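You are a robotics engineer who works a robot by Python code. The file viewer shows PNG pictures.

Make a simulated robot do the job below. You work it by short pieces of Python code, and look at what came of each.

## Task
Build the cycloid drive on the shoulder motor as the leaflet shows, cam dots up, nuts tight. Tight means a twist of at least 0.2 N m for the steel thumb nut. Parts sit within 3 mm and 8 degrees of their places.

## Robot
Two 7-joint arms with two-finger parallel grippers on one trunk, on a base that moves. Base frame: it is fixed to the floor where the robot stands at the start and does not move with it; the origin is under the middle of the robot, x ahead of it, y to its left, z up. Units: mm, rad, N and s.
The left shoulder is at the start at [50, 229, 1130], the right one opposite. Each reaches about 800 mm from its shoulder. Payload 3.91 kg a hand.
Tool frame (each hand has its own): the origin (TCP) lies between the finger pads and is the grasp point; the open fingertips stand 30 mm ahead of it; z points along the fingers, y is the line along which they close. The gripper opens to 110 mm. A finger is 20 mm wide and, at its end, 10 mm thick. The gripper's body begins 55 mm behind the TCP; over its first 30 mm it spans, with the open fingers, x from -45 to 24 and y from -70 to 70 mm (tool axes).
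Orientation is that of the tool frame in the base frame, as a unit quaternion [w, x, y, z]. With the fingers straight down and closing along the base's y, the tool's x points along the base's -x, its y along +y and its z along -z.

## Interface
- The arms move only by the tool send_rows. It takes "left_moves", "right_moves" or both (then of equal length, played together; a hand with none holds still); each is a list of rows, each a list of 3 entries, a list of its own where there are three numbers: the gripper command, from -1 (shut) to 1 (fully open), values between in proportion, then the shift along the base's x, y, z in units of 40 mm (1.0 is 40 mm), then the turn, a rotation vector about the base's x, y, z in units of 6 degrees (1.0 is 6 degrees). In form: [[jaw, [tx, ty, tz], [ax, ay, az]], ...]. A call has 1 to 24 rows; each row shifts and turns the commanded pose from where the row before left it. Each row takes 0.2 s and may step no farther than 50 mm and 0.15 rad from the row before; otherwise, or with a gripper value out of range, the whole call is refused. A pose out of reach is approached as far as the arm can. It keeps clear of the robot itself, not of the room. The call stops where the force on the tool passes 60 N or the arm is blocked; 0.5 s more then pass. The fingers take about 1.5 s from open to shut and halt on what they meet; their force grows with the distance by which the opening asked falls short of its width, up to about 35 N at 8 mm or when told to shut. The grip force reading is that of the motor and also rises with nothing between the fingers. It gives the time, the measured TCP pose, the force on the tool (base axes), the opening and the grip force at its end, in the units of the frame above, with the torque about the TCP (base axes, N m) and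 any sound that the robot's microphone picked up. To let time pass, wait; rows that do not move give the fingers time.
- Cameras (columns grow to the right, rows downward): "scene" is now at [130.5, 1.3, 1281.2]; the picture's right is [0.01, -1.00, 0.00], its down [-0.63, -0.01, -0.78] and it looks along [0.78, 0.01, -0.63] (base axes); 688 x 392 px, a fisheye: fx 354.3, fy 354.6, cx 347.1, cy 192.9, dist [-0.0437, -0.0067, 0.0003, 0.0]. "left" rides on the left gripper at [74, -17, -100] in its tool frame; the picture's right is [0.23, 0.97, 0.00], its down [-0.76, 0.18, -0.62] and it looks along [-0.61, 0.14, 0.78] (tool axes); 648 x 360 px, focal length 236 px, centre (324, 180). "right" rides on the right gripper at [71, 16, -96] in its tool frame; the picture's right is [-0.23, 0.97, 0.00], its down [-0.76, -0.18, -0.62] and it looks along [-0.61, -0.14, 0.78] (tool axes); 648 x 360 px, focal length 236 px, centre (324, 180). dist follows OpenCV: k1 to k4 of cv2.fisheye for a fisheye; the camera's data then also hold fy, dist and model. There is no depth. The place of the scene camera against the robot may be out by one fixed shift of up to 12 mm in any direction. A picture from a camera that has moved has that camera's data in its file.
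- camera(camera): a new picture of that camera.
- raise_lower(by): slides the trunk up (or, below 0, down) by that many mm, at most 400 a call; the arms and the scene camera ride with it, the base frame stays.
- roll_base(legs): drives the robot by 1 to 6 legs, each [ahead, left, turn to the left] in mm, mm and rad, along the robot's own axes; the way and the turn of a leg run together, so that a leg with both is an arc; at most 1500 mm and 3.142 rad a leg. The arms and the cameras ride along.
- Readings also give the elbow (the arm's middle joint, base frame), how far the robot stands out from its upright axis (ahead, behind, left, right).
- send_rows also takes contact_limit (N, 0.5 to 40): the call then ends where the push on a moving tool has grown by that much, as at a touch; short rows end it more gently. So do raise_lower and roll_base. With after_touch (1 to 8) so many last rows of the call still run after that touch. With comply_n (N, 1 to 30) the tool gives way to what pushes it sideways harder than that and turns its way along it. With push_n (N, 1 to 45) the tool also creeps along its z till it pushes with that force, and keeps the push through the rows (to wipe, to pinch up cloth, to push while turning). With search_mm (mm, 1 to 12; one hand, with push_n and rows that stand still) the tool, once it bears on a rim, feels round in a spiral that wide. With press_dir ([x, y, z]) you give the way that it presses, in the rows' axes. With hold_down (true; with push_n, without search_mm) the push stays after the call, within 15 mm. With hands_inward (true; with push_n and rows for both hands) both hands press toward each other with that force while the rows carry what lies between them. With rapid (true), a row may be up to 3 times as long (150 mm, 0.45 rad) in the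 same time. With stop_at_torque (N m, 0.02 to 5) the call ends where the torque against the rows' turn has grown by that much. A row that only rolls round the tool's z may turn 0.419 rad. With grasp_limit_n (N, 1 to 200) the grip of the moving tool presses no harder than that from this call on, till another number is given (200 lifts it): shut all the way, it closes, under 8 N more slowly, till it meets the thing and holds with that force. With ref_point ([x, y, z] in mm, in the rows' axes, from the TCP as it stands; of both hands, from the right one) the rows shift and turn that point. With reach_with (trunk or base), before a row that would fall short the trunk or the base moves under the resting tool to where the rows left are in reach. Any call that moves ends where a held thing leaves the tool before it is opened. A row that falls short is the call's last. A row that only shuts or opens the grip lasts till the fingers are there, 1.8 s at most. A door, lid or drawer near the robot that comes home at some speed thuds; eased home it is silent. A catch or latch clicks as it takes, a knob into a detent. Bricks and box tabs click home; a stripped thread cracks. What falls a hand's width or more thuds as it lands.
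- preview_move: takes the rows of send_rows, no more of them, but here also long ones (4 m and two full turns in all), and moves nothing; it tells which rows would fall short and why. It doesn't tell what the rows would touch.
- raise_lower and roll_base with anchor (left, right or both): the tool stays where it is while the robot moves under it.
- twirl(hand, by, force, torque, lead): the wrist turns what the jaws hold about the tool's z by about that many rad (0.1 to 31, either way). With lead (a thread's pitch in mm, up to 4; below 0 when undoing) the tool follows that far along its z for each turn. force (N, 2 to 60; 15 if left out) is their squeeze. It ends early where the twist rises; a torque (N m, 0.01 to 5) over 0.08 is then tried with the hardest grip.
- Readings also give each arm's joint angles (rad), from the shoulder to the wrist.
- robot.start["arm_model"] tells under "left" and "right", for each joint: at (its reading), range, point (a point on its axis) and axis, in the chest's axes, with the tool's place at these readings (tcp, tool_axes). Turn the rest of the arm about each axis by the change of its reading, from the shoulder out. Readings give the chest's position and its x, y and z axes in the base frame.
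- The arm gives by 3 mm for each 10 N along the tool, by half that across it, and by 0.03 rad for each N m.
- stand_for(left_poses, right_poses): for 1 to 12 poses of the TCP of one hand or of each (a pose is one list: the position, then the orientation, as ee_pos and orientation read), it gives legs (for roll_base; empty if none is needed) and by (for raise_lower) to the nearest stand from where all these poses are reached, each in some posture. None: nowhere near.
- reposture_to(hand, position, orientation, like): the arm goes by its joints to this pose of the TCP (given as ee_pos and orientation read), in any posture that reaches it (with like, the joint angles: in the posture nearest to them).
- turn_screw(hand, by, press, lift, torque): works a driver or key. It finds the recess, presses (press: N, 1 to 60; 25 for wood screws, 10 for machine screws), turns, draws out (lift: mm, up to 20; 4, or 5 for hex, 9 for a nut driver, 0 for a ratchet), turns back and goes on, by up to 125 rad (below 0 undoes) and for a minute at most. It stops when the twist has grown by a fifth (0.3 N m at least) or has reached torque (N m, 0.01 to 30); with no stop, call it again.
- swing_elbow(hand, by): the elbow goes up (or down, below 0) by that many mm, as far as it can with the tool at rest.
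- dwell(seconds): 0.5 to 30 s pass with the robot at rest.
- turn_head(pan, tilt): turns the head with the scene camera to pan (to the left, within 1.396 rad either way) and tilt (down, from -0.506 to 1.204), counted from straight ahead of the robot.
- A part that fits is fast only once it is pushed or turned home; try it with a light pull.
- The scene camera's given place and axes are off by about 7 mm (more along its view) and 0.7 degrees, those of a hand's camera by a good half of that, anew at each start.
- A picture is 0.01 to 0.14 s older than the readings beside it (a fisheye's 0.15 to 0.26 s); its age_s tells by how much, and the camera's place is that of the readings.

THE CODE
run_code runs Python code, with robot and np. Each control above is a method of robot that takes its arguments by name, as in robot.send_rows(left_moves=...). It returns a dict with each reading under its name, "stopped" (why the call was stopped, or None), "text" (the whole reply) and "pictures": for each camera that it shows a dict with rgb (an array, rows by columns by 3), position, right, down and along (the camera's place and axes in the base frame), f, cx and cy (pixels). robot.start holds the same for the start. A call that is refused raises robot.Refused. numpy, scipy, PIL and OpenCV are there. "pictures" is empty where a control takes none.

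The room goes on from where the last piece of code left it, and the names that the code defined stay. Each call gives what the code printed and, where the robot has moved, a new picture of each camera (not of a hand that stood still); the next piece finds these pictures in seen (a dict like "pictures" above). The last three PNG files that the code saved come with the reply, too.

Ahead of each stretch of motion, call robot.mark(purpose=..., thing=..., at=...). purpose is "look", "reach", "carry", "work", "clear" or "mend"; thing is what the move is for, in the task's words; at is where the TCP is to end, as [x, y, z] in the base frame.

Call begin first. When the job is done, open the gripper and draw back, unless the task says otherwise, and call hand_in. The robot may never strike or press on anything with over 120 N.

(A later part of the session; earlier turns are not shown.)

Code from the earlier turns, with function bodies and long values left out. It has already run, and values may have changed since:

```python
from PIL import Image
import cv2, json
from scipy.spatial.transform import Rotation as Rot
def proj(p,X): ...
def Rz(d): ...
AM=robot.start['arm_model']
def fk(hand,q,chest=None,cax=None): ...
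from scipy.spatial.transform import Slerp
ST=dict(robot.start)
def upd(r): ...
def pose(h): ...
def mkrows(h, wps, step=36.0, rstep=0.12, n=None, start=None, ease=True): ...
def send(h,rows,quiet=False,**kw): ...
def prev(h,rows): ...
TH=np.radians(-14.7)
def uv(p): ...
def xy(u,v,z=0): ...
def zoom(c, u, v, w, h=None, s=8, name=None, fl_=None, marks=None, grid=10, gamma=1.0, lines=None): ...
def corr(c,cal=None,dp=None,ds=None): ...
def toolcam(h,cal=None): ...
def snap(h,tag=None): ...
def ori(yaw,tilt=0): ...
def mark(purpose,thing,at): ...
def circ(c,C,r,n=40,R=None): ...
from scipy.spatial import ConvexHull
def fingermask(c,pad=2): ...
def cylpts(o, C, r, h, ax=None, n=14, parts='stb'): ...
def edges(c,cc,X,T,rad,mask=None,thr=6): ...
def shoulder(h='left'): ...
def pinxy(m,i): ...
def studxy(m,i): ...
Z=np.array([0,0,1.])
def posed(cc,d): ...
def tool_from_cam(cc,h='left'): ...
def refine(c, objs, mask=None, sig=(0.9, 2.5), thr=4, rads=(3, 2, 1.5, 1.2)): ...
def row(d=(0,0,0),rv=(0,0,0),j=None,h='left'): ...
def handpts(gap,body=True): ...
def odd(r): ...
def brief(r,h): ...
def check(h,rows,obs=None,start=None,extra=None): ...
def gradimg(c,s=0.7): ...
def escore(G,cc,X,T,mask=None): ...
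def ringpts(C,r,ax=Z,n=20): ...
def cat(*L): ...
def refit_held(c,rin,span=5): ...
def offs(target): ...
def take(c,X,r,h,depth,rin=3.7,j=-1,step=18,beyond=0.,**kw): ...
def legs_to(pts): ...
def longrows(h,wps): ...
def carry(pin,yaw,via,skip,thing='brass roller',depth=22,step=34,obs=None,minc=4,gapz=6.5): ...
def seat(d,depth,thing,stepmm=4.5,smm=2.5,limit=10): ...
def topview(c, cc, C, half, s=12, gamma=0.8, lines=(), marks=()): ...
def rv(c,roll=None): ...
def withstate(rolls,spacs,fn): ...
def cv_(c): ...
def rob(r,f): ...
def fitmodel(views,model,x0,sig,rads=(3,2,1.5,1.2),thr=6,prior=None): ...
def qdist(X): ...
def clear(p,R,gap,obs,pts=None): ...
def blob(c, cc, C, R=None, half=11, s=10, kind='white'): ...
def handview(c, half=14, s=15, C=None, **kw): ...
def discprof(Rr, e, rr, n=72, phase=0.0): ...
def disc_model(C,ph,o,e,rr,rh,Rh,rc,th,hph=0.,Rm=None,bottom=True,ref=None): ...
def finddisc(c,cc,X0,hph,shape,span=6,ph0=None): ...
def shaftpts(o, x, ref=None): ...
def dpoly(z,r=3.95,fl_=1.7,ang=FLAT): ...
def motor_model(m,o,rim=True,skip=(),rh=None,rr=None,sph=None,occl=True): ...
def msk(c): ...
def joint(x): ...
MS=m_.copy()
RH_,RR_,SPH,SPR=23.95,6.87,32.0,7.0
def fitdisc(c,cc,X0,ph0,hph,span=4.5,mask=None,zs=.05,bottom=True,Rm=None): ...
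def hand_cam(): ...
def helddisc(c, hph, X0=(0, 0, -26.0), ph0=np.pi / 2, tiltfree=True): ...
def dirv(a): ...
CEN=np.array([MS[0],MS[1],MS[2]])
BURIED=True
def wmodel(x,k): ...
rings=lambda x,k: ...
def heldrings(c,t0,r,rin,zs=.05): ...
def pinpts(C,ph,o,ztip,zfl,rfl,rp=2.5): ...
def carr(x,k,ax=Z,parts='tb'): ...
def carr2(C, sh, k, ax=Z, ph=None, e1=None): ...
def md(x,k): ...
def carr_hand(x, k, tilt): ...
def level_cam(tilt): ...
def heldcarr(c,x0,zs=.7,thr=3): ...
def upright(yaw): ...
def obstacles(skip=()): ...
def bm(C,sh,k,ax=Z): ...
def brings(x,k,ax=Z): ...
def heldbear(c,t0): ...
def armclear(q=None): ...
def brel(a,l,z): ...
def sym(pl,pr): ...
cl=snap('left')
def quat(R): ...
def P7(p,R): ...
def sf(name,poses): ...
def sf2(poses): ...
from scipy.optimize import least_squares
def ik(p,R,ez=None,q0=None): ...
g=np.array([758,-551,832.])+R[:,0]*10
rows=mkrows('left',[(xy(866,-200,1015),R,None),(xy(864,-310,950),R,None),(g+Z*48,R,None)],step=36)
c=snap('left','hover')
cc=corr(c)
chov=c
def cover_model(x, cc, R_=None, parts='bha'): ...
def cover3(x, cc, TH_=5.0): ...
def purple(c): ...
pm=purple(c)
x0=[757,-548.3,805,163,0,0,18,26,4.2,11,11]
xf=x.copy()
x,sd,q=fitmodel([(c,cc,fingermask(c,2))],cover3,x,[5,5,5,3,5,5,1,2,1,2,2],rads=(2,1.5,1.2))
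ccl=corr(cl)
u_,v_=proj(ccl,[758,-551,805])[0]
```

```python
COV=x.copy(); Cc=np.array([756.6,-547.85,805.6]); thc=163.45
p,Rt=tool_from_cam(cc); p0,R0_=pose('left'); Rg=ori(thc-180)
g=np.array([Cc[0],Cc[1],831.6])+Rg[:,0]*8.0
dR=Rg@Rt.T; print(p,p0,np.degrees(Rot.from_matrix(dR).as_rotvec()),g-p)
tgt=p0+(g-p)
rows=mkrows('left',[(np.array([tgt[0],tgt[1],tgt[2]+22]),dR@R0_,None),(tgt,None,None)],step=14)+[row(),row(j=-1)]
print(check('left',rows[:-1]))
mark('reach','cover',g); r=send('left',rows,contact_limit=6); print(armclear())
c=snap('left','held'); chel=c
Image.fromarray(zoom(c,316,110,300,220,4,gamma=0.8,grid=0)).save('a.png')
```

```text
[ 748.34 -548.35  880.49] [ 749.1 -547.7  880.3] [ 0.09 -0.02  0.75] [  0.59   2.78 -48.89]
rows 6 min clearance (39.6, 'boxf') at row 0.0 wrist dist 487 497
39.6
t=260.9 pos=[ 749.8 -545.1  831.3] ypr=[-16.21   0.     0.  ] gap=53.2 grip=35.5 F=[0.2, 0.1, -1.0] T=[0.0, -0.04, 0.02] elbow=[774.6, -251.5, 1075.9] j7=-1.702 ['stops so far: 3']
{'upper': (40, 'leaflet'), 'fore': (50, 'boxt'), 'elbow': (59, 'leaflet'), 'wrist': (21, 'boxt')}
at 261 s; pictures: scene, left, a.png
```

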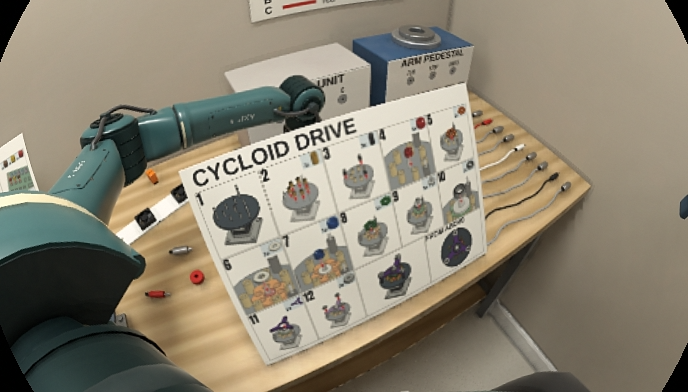

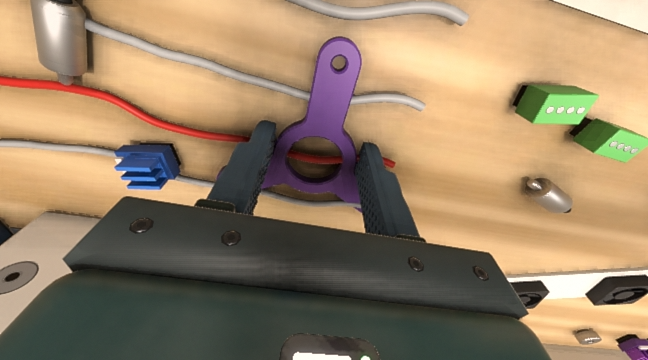

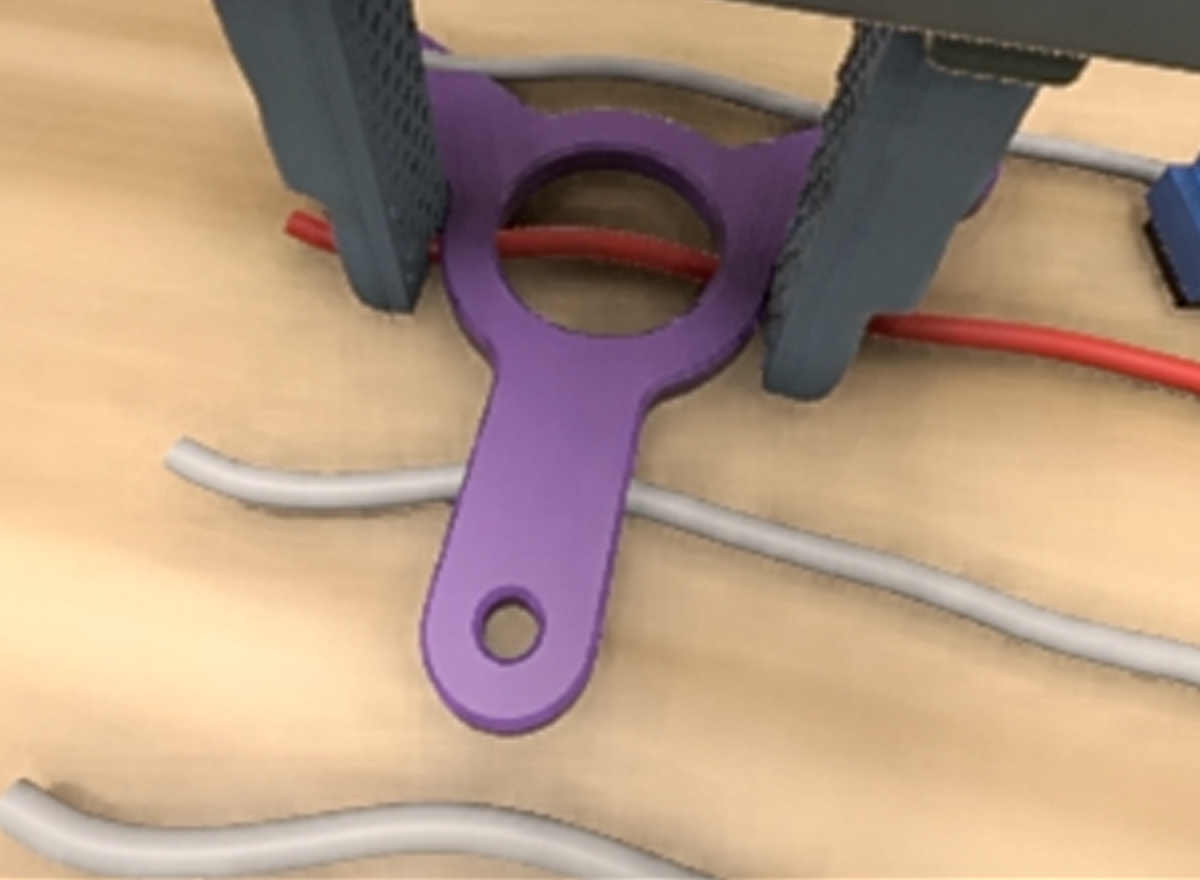

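```python
def fit_cover_tool(c,x0,sig=(2,2,.7,2,2,2),show='a.png',extra_mask=None):
    # x: cx,cy,cz(top centre, tool frame),theta,tx,ty
    tc=toolcam('left'); sh=np.array([17.95,27.25,4.4,11.08,11.1])
    def md(x,cc):
        X,T=cover_model([0,0,0,x[3],*sh],cc); Rm=Rot.from_rotvec(np.radians([x[4],x[5],0])).as_matrix()
        return X@Rm.T+np.array(x[:3]),T@Rm.T
    m=fingermask(c,2)
    if extra_mask is not None: m=np.maximum(m,extra_mask)
    x,sd,q=fitmodel([(c,tc,m)],md,x0,sig,rads=(3,2,1.5,1.2)); print('cover in tool',x.round(2),sd.round(2),q)
    if show: Image.fromarray(zoom(c,316,120,230,190,5,gamma=0.8,grid=0,marks=proj(tc,md(x,tc)[0]))).save(show)
    return x
CT=fit_cover_tool(chel,[-8,0,26,0,0,0],show=None)
mark('carry','cover',[CEN[0],CEN[1],955])
r=send('left',[row([0,0,8]),row([0,0,14]),row([0,0,14])],contact_limit=5)
c=snap('left','lift'); CT=fit_cover_tool(c,CT)
```

```text
cover in tool [-8.06  0.16 25.14 -0.04 -0.27 -1.17] [0.08 0.05 0.16 0.07 0.3  0.24] (89, 0.21)
t=262.8 pos=[ 749.8 -545.5  864.9] ypr=[-16.1   0.    0. ] gap=53.2 grip=35.4 F=[0.1, 0.7, -0.8] T=[0.01, 0.02, 0.05] elbow=[783.5, -246.5, 1089.6] j7=-1.686 ['stops so far: 3']
cover in tool [-8.73  0.24 25.79 -0.14  0.05  0.35] [0.09 0.06 0.18 0.07 0.28 0.22] (90, 0.19)
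at 263 s; pictures: scene, left, a.png
```

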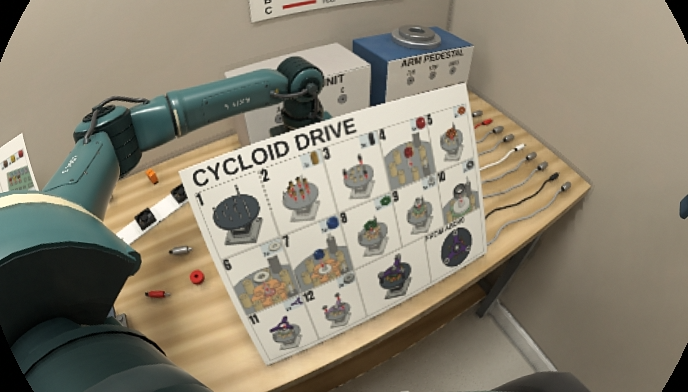

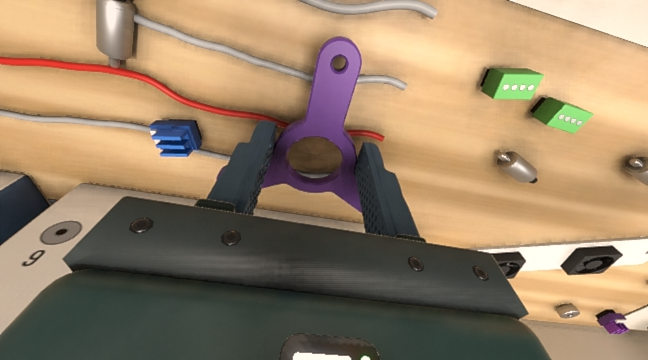

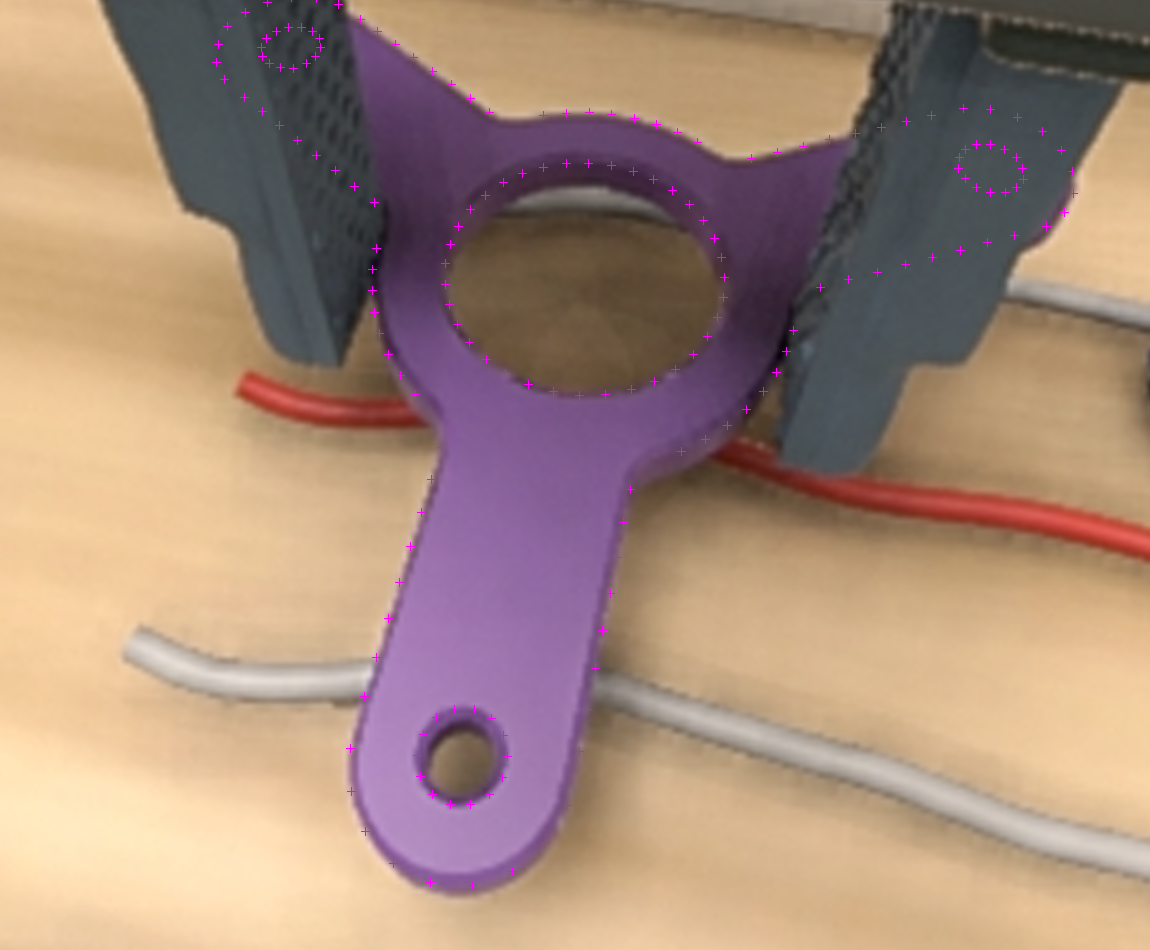

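```python
def cover_outline(rb,rh,rk,w):
    X=[];N=[]
    def add(p,n): X.append([p[0],p[1],0]); N.append([n[0],n[1],0])
    for a in np.linspace(0,2*np.pi,40,endpoint=False): d=np.array([np.cos(a),np.sin(a)]); add(rb*d,-d)
    for k in range(3):
        a0=k*2*np.pi/3; e=np.array([np.cos(a0),np.sin(a0)]); n_=np.array([-e[1],e[0]])
        for a in a0+np.radians(np.linspace(36,84,8)): d=np.array([np.cos(a),np.sin(a)]); add(rh*d,d)
        for a in np.linspace(0,2*np.pi,14,endpoint=False): d=np.array([np.cos(a),np.sin(a)]); add(59*e+rk*d,-d)
        for sg in(1,-1):
            for s_ in np.linspace(30,57,9): add(s_*e+sg*w*n_,sg*n_)
        for a in a0+np.radians(np.linspace(-80,80,11)): d=np.array([np.cos(a),np.sin(a)]); add(59*e+w*d,d)
    return np.array(X),np.array(N)
def cover_sil(C,Rm,up,o,sh,ch=0.6):
    # C top centre; Rm in-plane axes; up unit normal; sh=(rb,rh,rk,w,t)
    X,N=cover_outline(*sh[:4]); X=X@Rm.T+C; N=N@Rm.T
    X0,N0=cover_outline(17.9,27.3,3.6,11.1); facing=np.sum((o-(X0@Rm.T+C))*(N0@Rm.T),1)>0
    return X-np.where(facing,sh[4]-ch,ch)[:,None]*up,np.cross(up,N)
def pimg(c):
    d=dict(c); pm=purple(c); d['rgb']=np.repeat(np.clip((pm+0.12)*900,0,255)[...,None],3,2).astype(np.uint8); return d
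def mdtool(x,cc,sh):
    Rm=Rot.from_rotvec(np.radians([x[4],x[5],0])).as_matrix()@Rz(x[3]); return cover_sil(np.array(x[:3]),Rm,-Rm[:,2],cc['position'],sh)
tc=toolcam('left'); clift=c
for nm,ci in(('rgb',c),('purple',pimg(c))):
    x,sd,q=fitmodel([(ci,tc,fingermask(c,2))],lambda x,k:mdtool(x,k,x[6:]),[*CT,17.9,27.3,3.6,11.1,6],[2,2,1,2,2,2,1,1,1,1,1],rads=(2,1.5,1.2,1.2)); print(nm,x.round(2),sd.round(2),q)
    if nm=='rgb': xr=x
Image.fromarray(zoom(c,316,120,230,190,5,gamma=0.8,grid=0,marks=proj(tc,mdtool(xr,tc,xr[6:])[0]))).save('a.png')
cch=corr(chov)
def mdw(x,cc):
    Rm=Rot.from_rotvec(np.radians([x[4],x[5],0])).as_matrix()@Rz(x[3]); return cover_sil(np.array(x[:3]),Rm,Rm[:,2],cc['position'],x[6:])
x,sd,q=fitmodel([(chov,cch,fingermask(chov,2))],mdw,[756.6,-547.8,805.6,163.4,0,0,17.9,27.3,3.6,11.1,6],[2,2,2,2,.01,.01,1,1,1,1,1],rads=(2,1.5,1.2,1.2)); print('table',x.round(2),sd.round(2),q)
```

```text
rgb [-8.7   0.19 25.01 -0.01  0.43  0.39 18.42 27.09  4.49 10.96  7.37] [0.1  0.05 0.25 0.06 0.21 0.25 0.08 0.08 0.05 0.05 0.23] (107, 0.15)
purple [-8.47  0.2  24.66 -0.22 -0.11  1.29 17.8  26.54  3.51 10.75  5.48] [0.1  0.05 0.26 0.07 0.25 0.25 0.07 0.08 0.05 0.05 0.22] (107, 0.16)
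table [ 756.85 -547.78  805.96  163.49   -0.      0.     17.85   27.01    4.55   11.08    6.58] [0.09 0.04 0.29 0.06 0.01 0.01 0.08 0.08 0.07 0.05 0.32] (115, 0.09)
at 263 s; pictures: a.png
```

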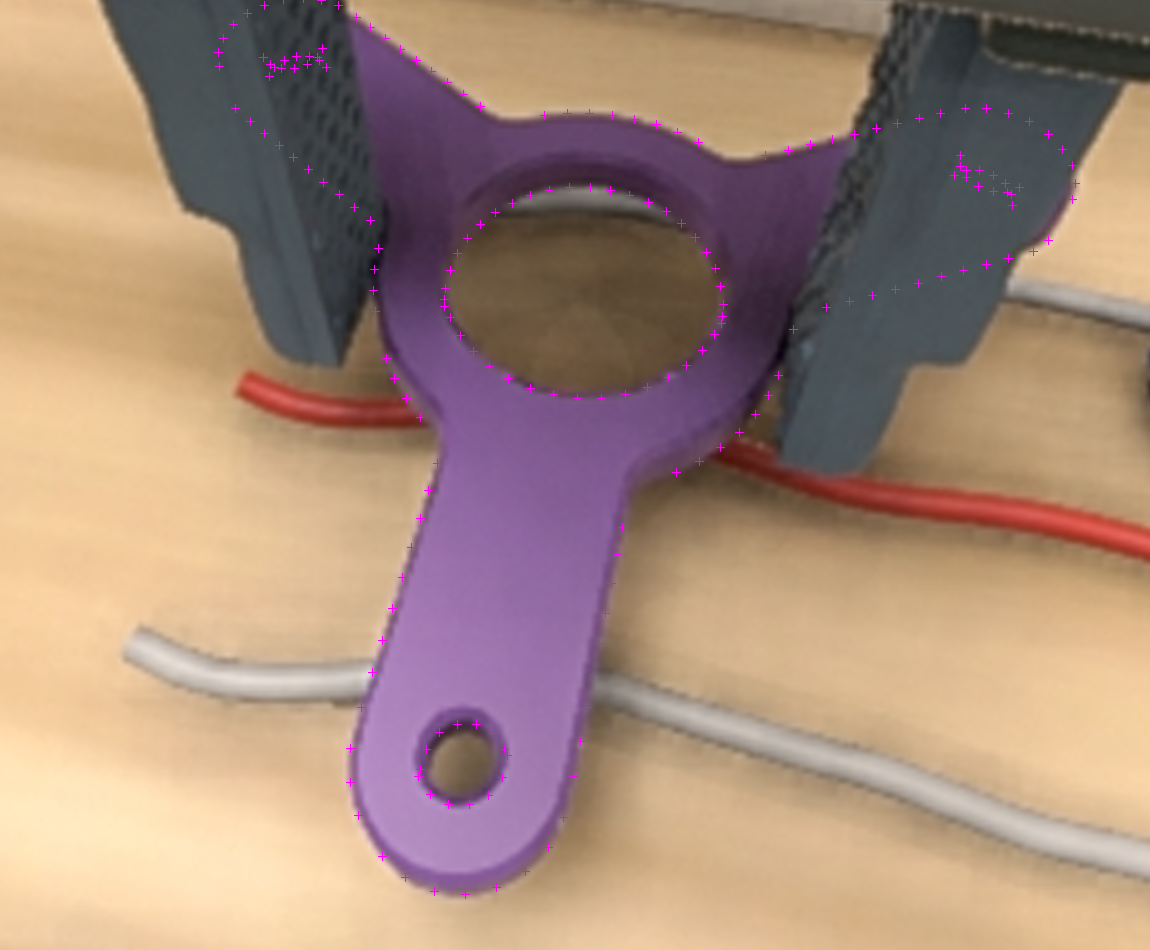

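```python
CTX=np.array([-8.6,0.2,25.0,-0.1,0.2,0.5]); SH=[17.9,27.1,3.6,11.0,6.0]
def covpts():
    X,N=cover_outline(*SH[:4]); X=X@Rz(CTX[3]).T+CTX[:3]; return np.r_[X,X+[0,0,6]]
Rp=ori(45.24); bot=CTX[:3]+[0,0,6]; tgtb=np.array([CEN[0],CEN[1],CEN[2]+52+6.5]); pt=tgtb-Rp@bot
wps=[(xy(864,-270,925),ori(-16),None),(xy(858,-90,985),ori(-12),None),(xy(800,55,995),ori(18),None),(pt+Z*10,Rp,None),(pt,Rp,None)]
rows=mkrows('left',wps,step=34); ob=obstacles()
print(list(ob)); print(pt,uv(pt),check('left',rows,ob,extra=covpts()),prev('left',rows[:24]))
print(prev('left',longrows('left',[(pt,Rp),(pt-Z*27,Rp)])) if False else '')
```

```text
['plate', 'shaft', 'p1', 'p2', 'p3', 'p4', 'p5', 'p6', 'p7', 's1', 'sp1', 's2', 'sp2', 's3', 'sp3', 'flange', 'cshaft', 'bearing']
rows 19 min clearance (1.5, 'cshaft') at row 18.5 wrist dist 239 483
[721.03 -55.8  980.44] [711.59 129.  ] 1.5 left hand would fall short: row 17, 18, 19 (row 17: joint 2 at its end (1 is at the shoulder); short by 22.0 mm and 0.087 rad; another posture of the arm reaches the last pose; with reach_with the robot looks for a place from which the rows are in reach)

at 263 s; pictures: scene
```

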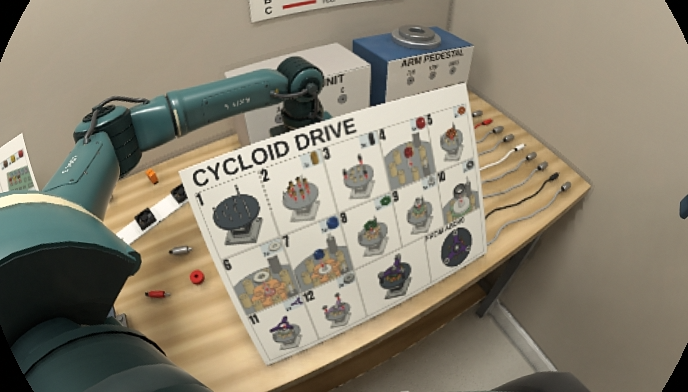

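```python
RG=np.array(AM['left']['range'])
def margin(q): m=np.minimum(q-RG[:,0],RG[:,1]-q); return round(float(m.min()),2),int(m.argmin()+1)
def chain(p,R,ez):
    q=np.array(ST['left_joint angles']); p0,R0_=pose('left'); e0=ST['left_elbow'][2]; sl=Slerp([0,1],Rot.from_matrix([R0_,R]))
    for t in np.linspace(0.125,1,8):
        pp=p0+(p-p0)*t; pp[0]+=90*np.sin(np.pi*t); q=ik(pp,sl(t).as_matrix(),e0+(ez-e0)*t,q)
    return q
for nm,p,R in(('aim',pt,Rp),('seat',pt-Z*26.5,Rp),('s3',studxy(MS,0)+Z*75,ori(10)),('nut3',np.array([1078,-182,832.]),ori(-15))):
    for ez in((1200,1260,1320,1380) if nm!='nut3' else (1090,1120,1140)):
        q=chain(p,R,ez); print(nm,ez,q.round(2),margin(q),np.round(np.linalg.norm(fk('left',q,np.array(ST['chest position']),ST['chest axes'])[0]-p),1))
```

```text
aim 1200 [-1.7   0.35  1.6   2.47 -1.51  1.47 -1.45] (-0.54, 1) 0.0
aim 1260 [ 1.23  2.8  -1.55  2.47 -1.44  1.26 -1.47] (-0.23, 2) 0.0
aim 1320 [ 4.13  0.34 -4.7   2.47 -1.35  1.03 -1.51] (-2.14, 3) 0.0
aim 1380 [ 3.85  0.34 -4.71  2.47 -1.21  0.77 -1.61] (-2.15, 3) 0.0
seat 1200 [-1.71  0.36  1.48  2.47 -1.6   1.38 -1.43] (-0.55, 1) 0.0
seat 1260 [ 1.21  2.76 -1.66  2.47 -1.53  1.17 -1.43] (-0.19, 2) 0.0
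seat 1320 [ 4.11  0.4  -4.8   2.47 -1.45  0.94 -1.45] (-2.23, 3) 0.0
seat 1380 [ 3.8   0.43 -4.79  2.47 -1.31  0.65 -1.53] (-2.22, 3) 0.0
s3 1200 [-1.72  0.55  1.55  2.26 -1.53  1.42 -2.07] (-0.56, 1) 0.0
s3 1260 [ 1.18  2.59 -1.56  2.26 -1.44  1.21 -2.09] (-0.02, 2) 0.0
s3 1320 [ 4.05  0.55 -4.68  2.26 -1.31  0.98 -2.14] (-2.12, 3) 0.0
s3 1380 [ 3.71  0.54 -4.65  2.26 -1.08  0.7  -2.29] (-2.09, 3) 0.0
nut3 1090 [ 0.51  1.3  -0.56  0.55 -1.66  1.35 -3.05] (-0.05, 7) 0.0
nut3 1120 [ 1.    1.37 -1.54  0.55 -1.17  1.21 -3.07] (-0.07, 7) 0.0
nut3 1140 [ 1.47  1.32 -2.41  0.55 -0.72  1.12 -3.14] (-0.14, 7) 0.0
at 263 s; pictures: none, as the robot has not moved
```

```python
def ride(legs,p,R,n=12):
    x,y,h=ST['robot x, y, heading']; rel=Rz(-np.degrees(h))@(p-np.array([x,y,0])); Rr=Rz(-np.degrees(h))@R; out=[]
    for a,l,t in legs:
        for s_ in np.linspace(0,1,n+1)[1:]:
            a_,l_,t_=a*s_,l*s_,t*s_
            dx,dy=(a_,l_) if abs(t_)<1e-6 else ((a_*np.sin(t_)-l_*(1-np.cos(t_)))/t_,(a_*(1-np.cos(t_))+l_*np.sin(t_))/t_)
            X=x+dx*np.cos(h)-dy*np.sin(h); Y=y+dx*np.sin(h)+dy*np.cos(h); H=h+t_
            out.append((np.array([X,Y,0])+Rz(np.degrees(H))@rel,Rz(np.degrees(H))@Rr,uv([X,Y,0])))
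        x,y,h=X,Y,H
    return out
up=xy(858,-325,1015); rows=mkrows('left',[(xy(864,-333,960),None,None),(up,None,None)],step=38)
print(check('left',rows,extra=covpts()),prev('left',rows))
legs=legs_to([(255,65,-28)]); print(legs); pts=np.r_[handpts(53),covpts()]
for p_,R_,b_ in ride(legs,up,pose('left')[1]): print(np.round(uv(p_)),np.round(b_),clear(p_,R_,53,obstacles(),pts))
for p_,R_,b_ in ride(legs,pose('right')[0],pose('right')[1],4): print('right',np.round(uv(p_)),round(p_[2]),clear(p_,R_,34,obstacles()))
```

```text
rows 5 min clearance (32.8, 'leaflet') at row 3.0 wrist dist 466 486
32.8 every row is in reach
[[-144.58977314934353, 95.47874047171895, 0.48674440939842123]]
[ 866. -288.] [298. -87.] (39.9, 'boxf')
[ 873. -250.] [297. -72.] (31.3, 'boxf')
[ 878. -212.] [295. -58.] (24.2, 'box')
[ 881. -174.] [293. -44.] (39.4, 'boxf')
[ 884. -136.] [290. -29.] (66.3, 'leaflet')
[884. -98.] [287. -15.] (68.2, 'leaflet')
[883. -60.] [283.  -1.] (75.6, 'leaflet')
[880. -22.] [278.  12.] (84.7, 'leaflet')
[876.  16.] [273.  26.] (102.4, 'leaflet')
[870.  54.] [268.  39.] (95.7, 's3')
[863.  92.] [262.  52.] (75.5, 's3')
[854. 129.] [255.  65.] (51.6, 's3')
right [ 384. -512.] 1148 (301.0, 'leaflet')
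right [ 430. -455.] 1148 (261.0, 'leaflet')
right [ 469. -394.] 1148 (227.6, 'leaflet')
right [ 500. -328.] 1148 (201.4, 'leaflet')
at 263 s; pictures: scene
```

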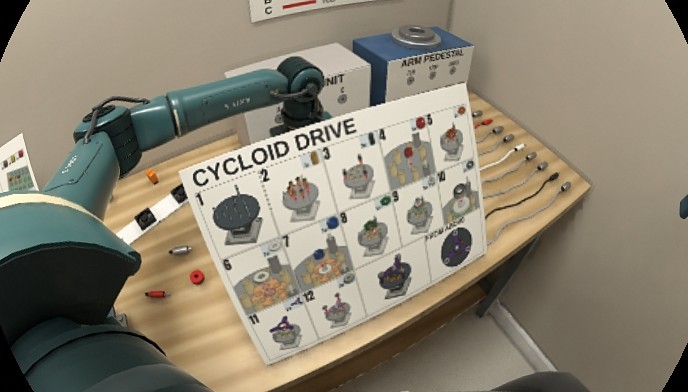

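```python
mark('carry','cover',pt-Z*26.5); r=send('left',rows)
assert not r['stopped'] and abs(ST['left_finger_gap']-53.2)<1
r=upd(robot.roll_base(legs=legs_to([(255,65,-28)]))); brief(r,'left'); print(odd(r)); STAND=6
b=ST['robot x, y, heading']; print(uv([b[0],b[1],0]),np.degrees(b[2]-TH),armclear(), uv(shoulder()), shoulder()[2])
c=snap('left','ride')
x,sd,q=fitmodel([(c,tc,fingermask(c,2))],lambda x,k:mdtool(x,k,x[6:]),xr,[2,2,1,2,2,2,.01,.01,.01,.01,.01],rads=(2,1.5,1.2,1.2)); print(x.round(2),q,xr.round(2))
```

```text
t=264.2 pos=[ 747.4 -532.4 1017.5] ypr=[-16.1   -0.11   0.02] gap=53.2 grip=34.7 F=[-1.0, -0.3, -0.9] T=[-0.01, 0.0, 0.02] elbow=[792.2, -241.1, 1142.6] j7=-1.634 ['stops so far: 3']
t=266.3 pos=[ 860.7  -90.4 1015.9] ypr=[11.93  0.    0.  ] gap=53.2 grip=34.8 F=[0.7, -0.6, -0.7] T=[-0.01, 0.0, 0.0] elbow=[762.4, 182.4, 1141.5] j7=-1.634 ['stops so far: 3']
['stops so far: 3']
[256.8   70.57] -27.526989501141674 {'upper': (335, 'leaflet2'), 'fore': (250, 'leaflet2'), 'elbow': (322, 'leaflet2'), 'wrist': (224, 'leaflet2')} [408.23 249.01] 1163.5363
[-8.92  0.28 24.88 -0.18  0.13  1.05 18.41 27.09  4.49 10.96  7.37] (102, 0.17) [-8.7   0.19 25.01 -0.01  0.43  0.39 18.42 27.09  4.49 10.96  7.37]
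at 266 s; pictures: scene, right, left
```

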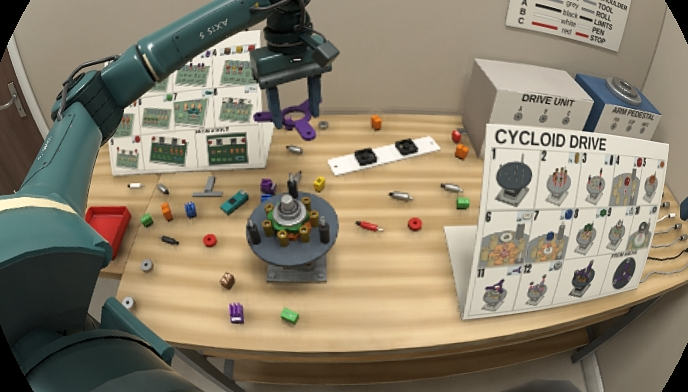

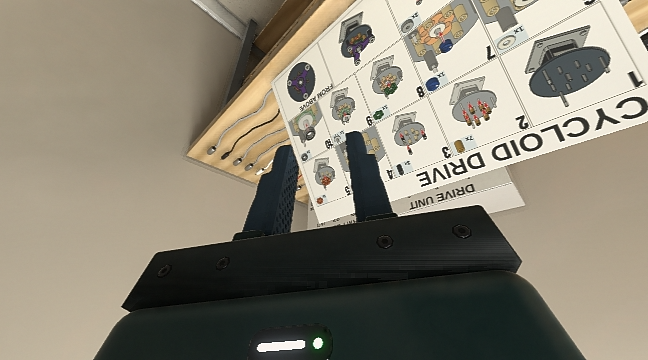

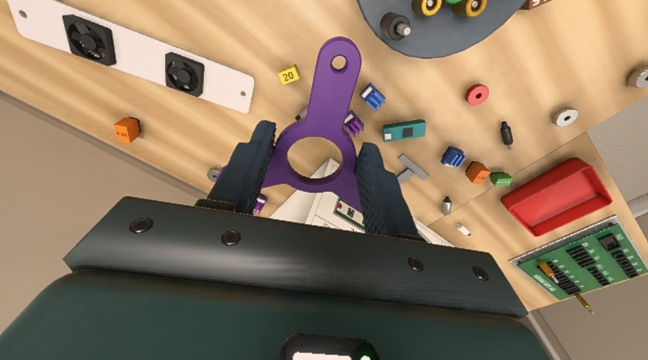

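```python
CTX=np.array([-8.75,0.22,24.9,-0.1,0.2,0.8]); bot=CTX[:3]+[0,0,6]
Rp=ori(45.24); pt=np.array([CEN[0],CEN[1],CEN[2]+52+6.5])-Rp@bot
rows=mkrows('left',[(pt+Z*11+np.array([8,-3,0]),Rp,None),(pt,Rp,None)],step=30)
pv=prev('left',rows); print(check('left',rows,obstacles(('cshaft',)),extra=covpts()),check('left',rows,extra=covpts()),pv)
assert 'every row' in pv
mark('carry','cover',pt-Z*26.5); r=send('left',rows)
def covmask(c,pad=2):
    m=fingermask(c,pad); pm=(purple(c)>0.06).astype(np.uint8)
    X,N=cover_outline(*SH[:4]); reg=np.zeros_like(m); q=proj(tc,covpts()); cv2.fillConvexPoly(reg,np.round(q[ConvexHull(q).vertices]).astype(np.int32),1)
    ref=((purple(clift)>0.08)&(cv2.dilate(reg,np.ones((5,5),np.uint8))>0)).astype(np.uint8)
    return np.maximum(m,cv2.dilate(ref,np.ones((2*pad+1,2*pad+1),np.uint8)))
c=snap('left','aim'); Image.fromarray(zoom(c,316,120,280,230,4,gamma=0.7,grid=0)).save('a.png')
```

```text
rows 7 min clearance (6.0, 's1') at row 6.5 wrist dist 326 457
rows 7 min clearance (1.4, 'cshaft') at row 6.5 wrist dist 326 457
6.0 1.4 every row is in reach
t=268.2 pos=[720.6 -55.8 981.8] ypr=[44.92 -0.26  0.02] gap=53.2 grip=34.8 F=[-0.3, 0.4, -0.3] T=[0.02, -0.01, 0.01] elbow=[748.2, 241.5, 1125.4] j7=-0.623 ['stops so far: 3']
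at 268 s; pictures: scene, left, a.png
```

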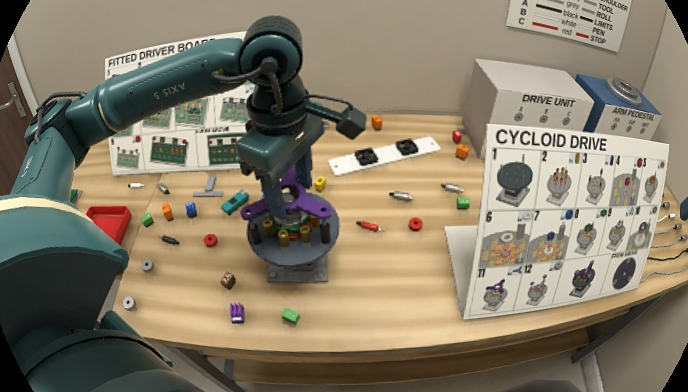

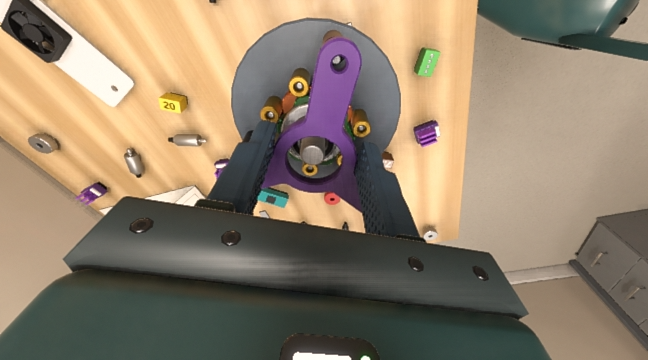

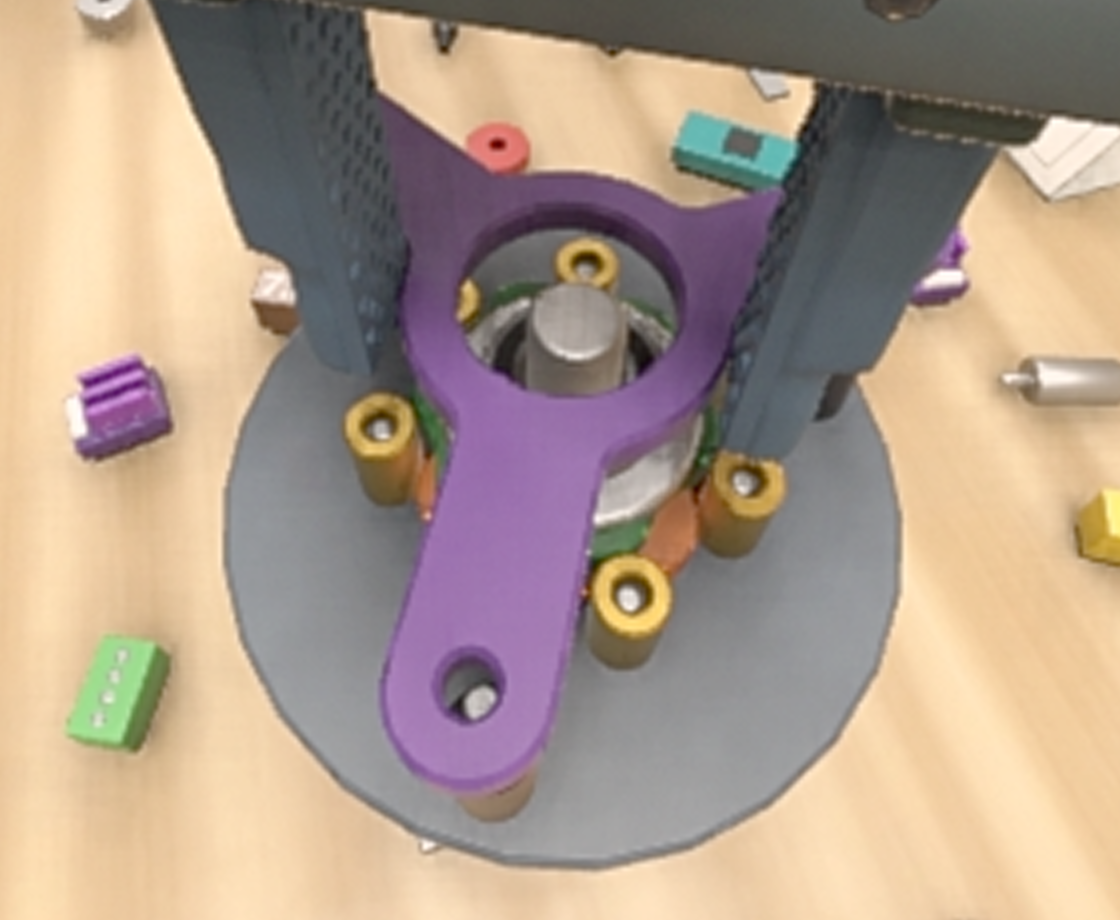

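```python
print(MS,RH_,RR_,SPH,SPR,BURIED)
def model2(o):
    L=[]
    for i in range(1,8):
        C=pinxy(MS,i)+Z*RH_; L.append(ringpts(C,RR_-.3,n=16)); 
    L.append(cylpts(o,CEN+Z*57,8.4,15,n=10,parts='st'))
    L.append(ringpts(studxy(MS,2)+Z*52,2.6,n=10))
    L.append(cylpts(o,studxy(MS,2)+Z*SPH,SPR,SPH,n=7,parts='sb'))
    return cat(*L)
m=covmask(c); caim=c
def showm(c,cc,name='a.png'):
    X,T=model2(cc['position'])
    Image.fromarray(zoom(c,316,110,190,200,5,gamma=0.7,grid=0,marks=proj(cc,X),lines=[(circ(cc,CEN,71.3,n=80),(255,255,0))])).save(name)
cc0=corr(c); showm(c,cc0,'b.png')
cc=refine(c,model2,m,sig=(2.5,3.),rads=(5,4,3,2,1.5,1.2)); showm(c,cc)
def covoff(cc):
    p,R=tool_from_cam(cc); Rm=R@Rot.from_rotvec(np.radians([CTX[4],CTX[5],0])).as_matrix()@Rz(CTX[3]); C=p+R@CTX[:3]+Rm[:,2]*6
    print('centre offset',CEN+Z*52-C,'arm dir',np.degrees(np.arctan2(Rm[1,0],Rm[0,0]))%360,'lean',np.degrees(-Rm[:2,2]))
    for k in range(3):
        h=C+Rm@Rz(120*k)@[59,0,0]; s_=min((studxy(MS,i)+Z*52 for i in range(3)),key=lambda s:np.linalg.norm(s-h)); print('  hole',k,(s_-h).round(2))
    return CEN+Z*52-C,225.24-np.degrees(np.arctan2(Rm[1,0],Rm[0,0]))%360
d,dy=covoff(cc)
```

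```text
[726.95 -49.55 890.94   2.66  35.96   2.97  21.5    1.84  59.     2.83  50.    71.46] 23.95 6.87 32.0 7.0 True
pose shift [ -2.12   1.23  -1.73  -6.39 -15.26  -2.3 ] n 92 med 0.31869298389581
centre offset [ 1.4  -1.21 -6.46] arm dir 224.9011815772524 lean [-0.72  0.95]
  hole 0 [ 1.65 -1.46 -6.63]
  hole 1 [ 1.06 -1.29 -5.33]
  hole 2 [ 1.5  -0.88 -7.43]
at 268 s; pictures: b.png, a.png
```

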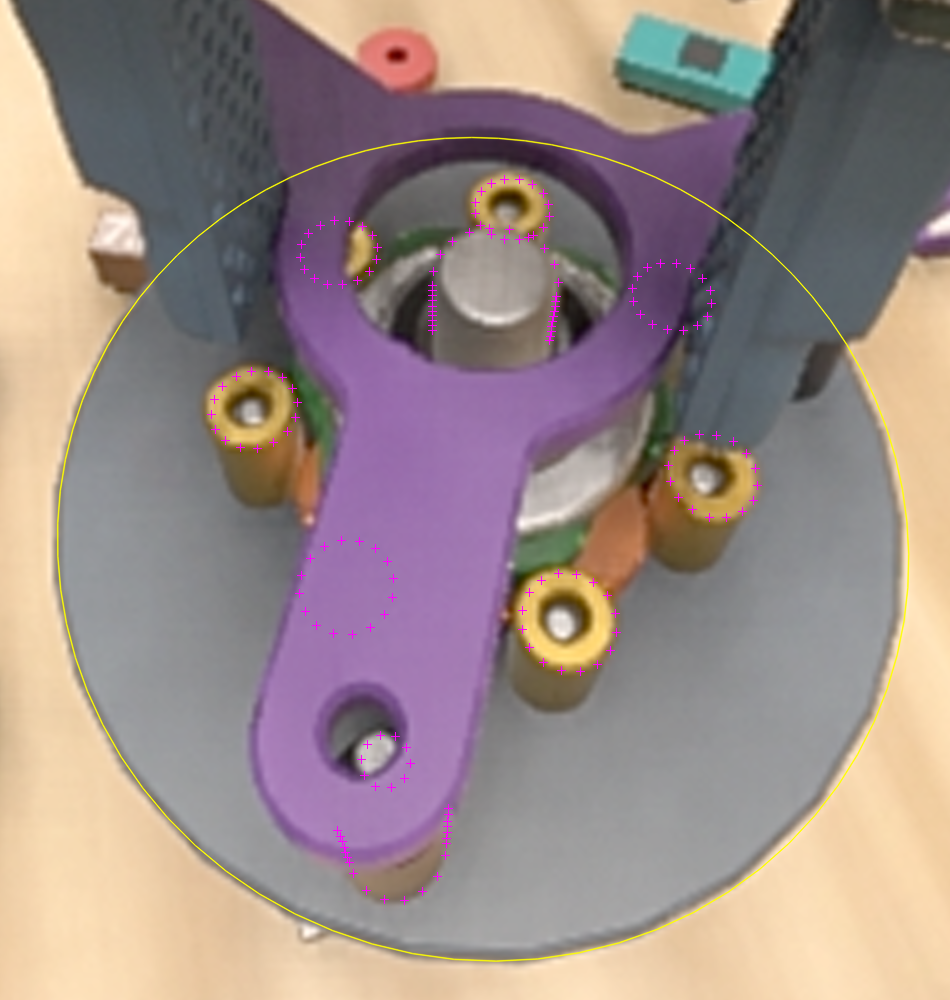

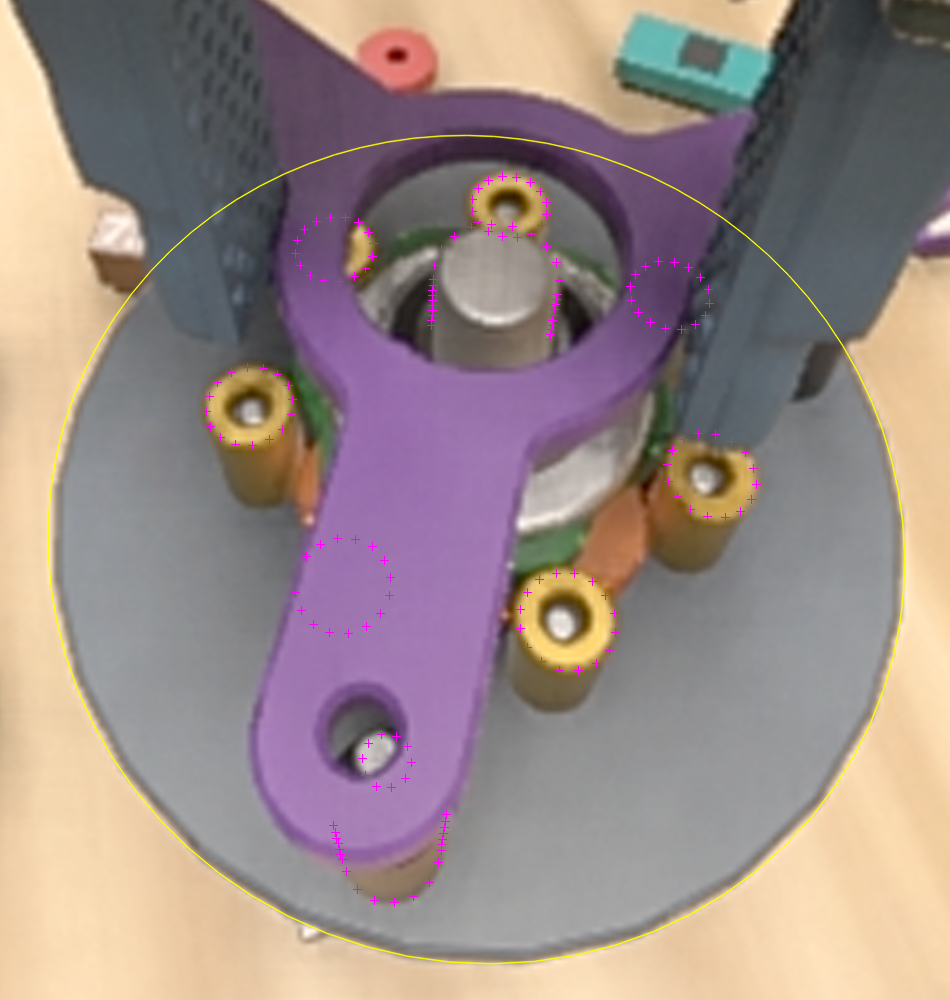

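```python
def model3(o,hs=57):
    L=[]
    for i in range(1,8):
        C=pinxy(MS,i)+Z*RH_; L.append(ringpts(C,RR_-.3,n=12))
    L.append(cylpts(o,CEN+Z*hs,8.2,12,n=10,parts='s'))
    L.append(cylpts(o,studxy(MS,2)+Z*SPH,SPR,SPH,n=7,parts='sb'))
    L.append(ringpts(CEN,71.2,n=72))
    return cat(*L)
def refine2(c,objs,mask,sg=(2.5,2.5,1.2,2,2,6),rads=(3,2,1.5,1.2),thr=4):
    cc=corr(c); d=np.zeros(6); sg=np.array(sg,float)
    for rad in rads:
        c1=posed(cc,d); X,T=objs(c1['position']); E,nn,ok=edges(c,c1,X,T,rad,mask,thr)
        res=lambda y: np.r_[np.sum((proj(posed(cc,y),X)-E)*nn,1)[ok]/0.6,y/sg]
        d=least_squares(res,d,loss='soft_l1',f_scale=1.5).x
    refine.E=E[ok]; print('pose shift',d.round(2),'n',ok.sum(),'med',np.median(np.abs(res(d)[:-6]))*.6)
    return posed(cc,d)
covoff(cc0)
for sg in((2.5,2.5,1.2,2,2,6),(2.5,2.5,1.2,.5,.5,6)):
    cc=refine2(c,model3,m,sg); d,dy=covoff(cc)
showm(c,cc)
# direct reading: stud top seen through the near hole
tv=topview(c,cc,studxy(MS,2)+Z*52,12,s=30,gamma=.8,lines=[[studxy(MS,2)+Z*52+2.8*np.array([np.cos(a),np.sin(a),0]) for a in np.linspace(0,6.3,40)]]); Image.fromarray(tv).save('b.png')
```

```text
centre offset [ 1.44 -0.93 -7.84] arm dir 225.03790940508412 lean [0.15 0.58]
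  hole 0 [ 1.59 -1.08 -8.38]
  hole 1 [ 1.25 -0.98 -7.31]
  hole 2 [ 1.49 -0.74 -7.84]
pose shift [-0.66  0.48 -0.94 -2.66 -5.42 -3.69] n 111 med 0.3583273394907596
centre offset [ 1.14 -0.88 -6.99] arm dir 224.82387252004838 lean [-0.16  0.73]
  hole 0 [ 1.44 -1.18 -7.41]
  hole 1 [ 0.73 -0.98 -6.22]
  hole 2 [ 1.25 -0.47 -7.35]
pose shift [ 0.46 -0.14 -0.95 -0.09 -0.22 -2.03] n 103 med 0.41157435581078056
centre offset [ 0.82 -0.68 -6.9 ] arm dir 224.9212456893442 lean [0.14 0.59]
  hole 0 [ 1.05 -0.91 -7.43]
  hole 1 [ 0.5  -0.76 -6.36]
  hole 2 [ 0.9  -0.36 -6.92]
at 268 s; pictures: a.png, b.png
```

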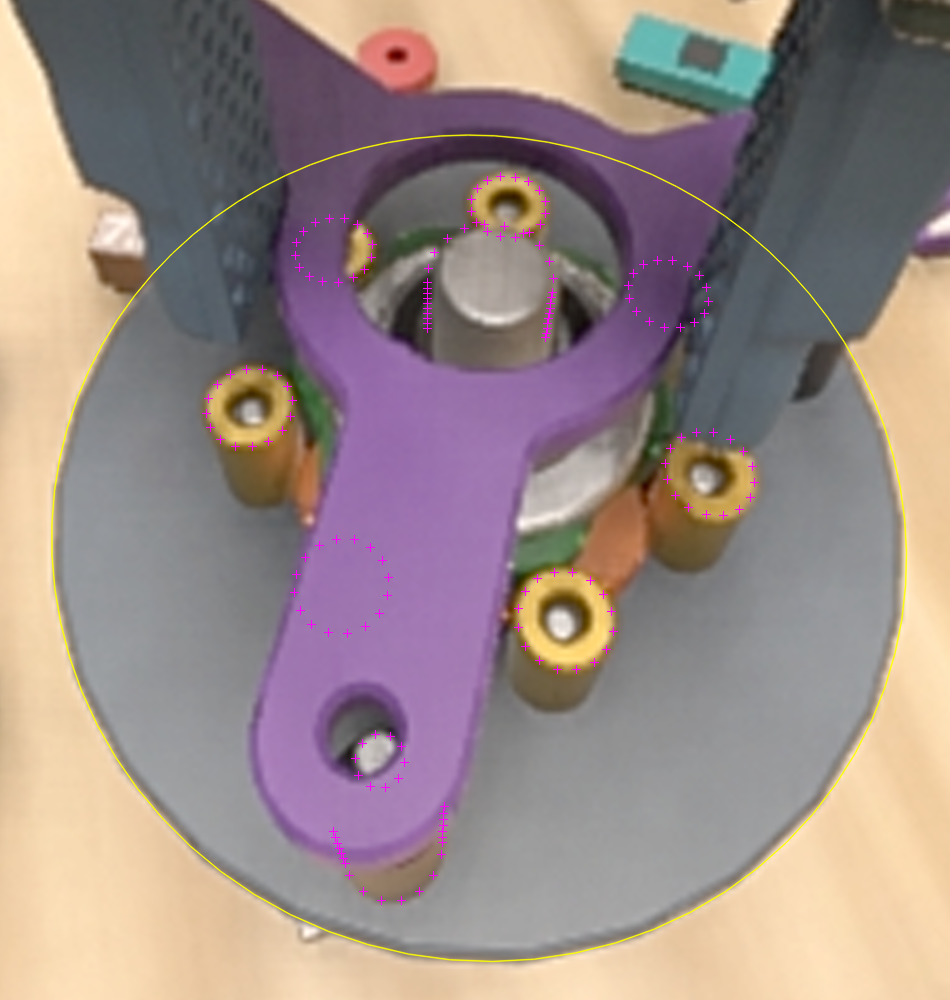

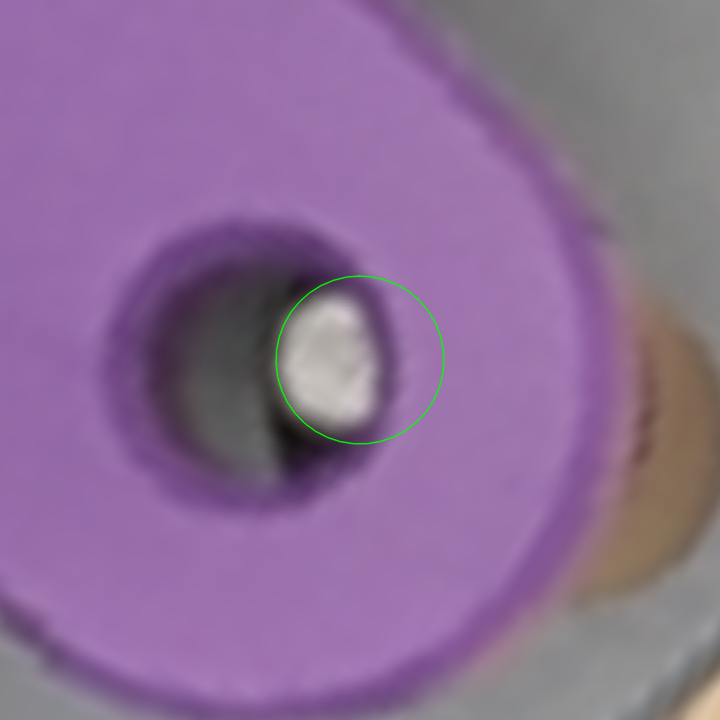

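```python
p0=pose('left')[0]; mark('work','cover',p0+np.array([1,-.7,-27]))
rows=[row([0.75,-0.7,-3.0],[0,0,0.1])]+[row([0,0,-4.0])]*6+[row([0,0,-1.0]),row()]
r=send('left',rows,contact_limit=7); print(pose('left')[0]-p0,odd(r))
c=snap('left','seat'); Image.fromarray(zoom(c,316,120,260,220,4,gamma=0.7,grid=0)).save('a.png')
x,sd,q=fitmodel([(c,tc,fingermask(c,2))],lambda x,k:mdtool(x,k,x[6:]),xr,[2,2,1,2,2,2,.01,.01,.01,.01,.01],rads=(2,1.5,1.2,1.2)); print(x.round(2),q)
```

```text
t=270.1 pos=[721.4 -56.1 956.4] ypr=[45.03 -0.36 -0.03] gap=53.2 grip=34.8 F=[0.6, 2.9, 5.3] T=[0.1, -0.01, -0.17] elbow=[747.4, 240.3, 1119.4] j7=-0.63 ['stops so far: 3']
[  0.8  -0.3 -25.4] ['stops so far: 3']
[-8.68  0.15 24.82  0.03  0.82  1.02 18.42 27.09  4.49 10.96  7.37] (85, 0.19)
at 270 s; pictures: scene, left, a.png
```

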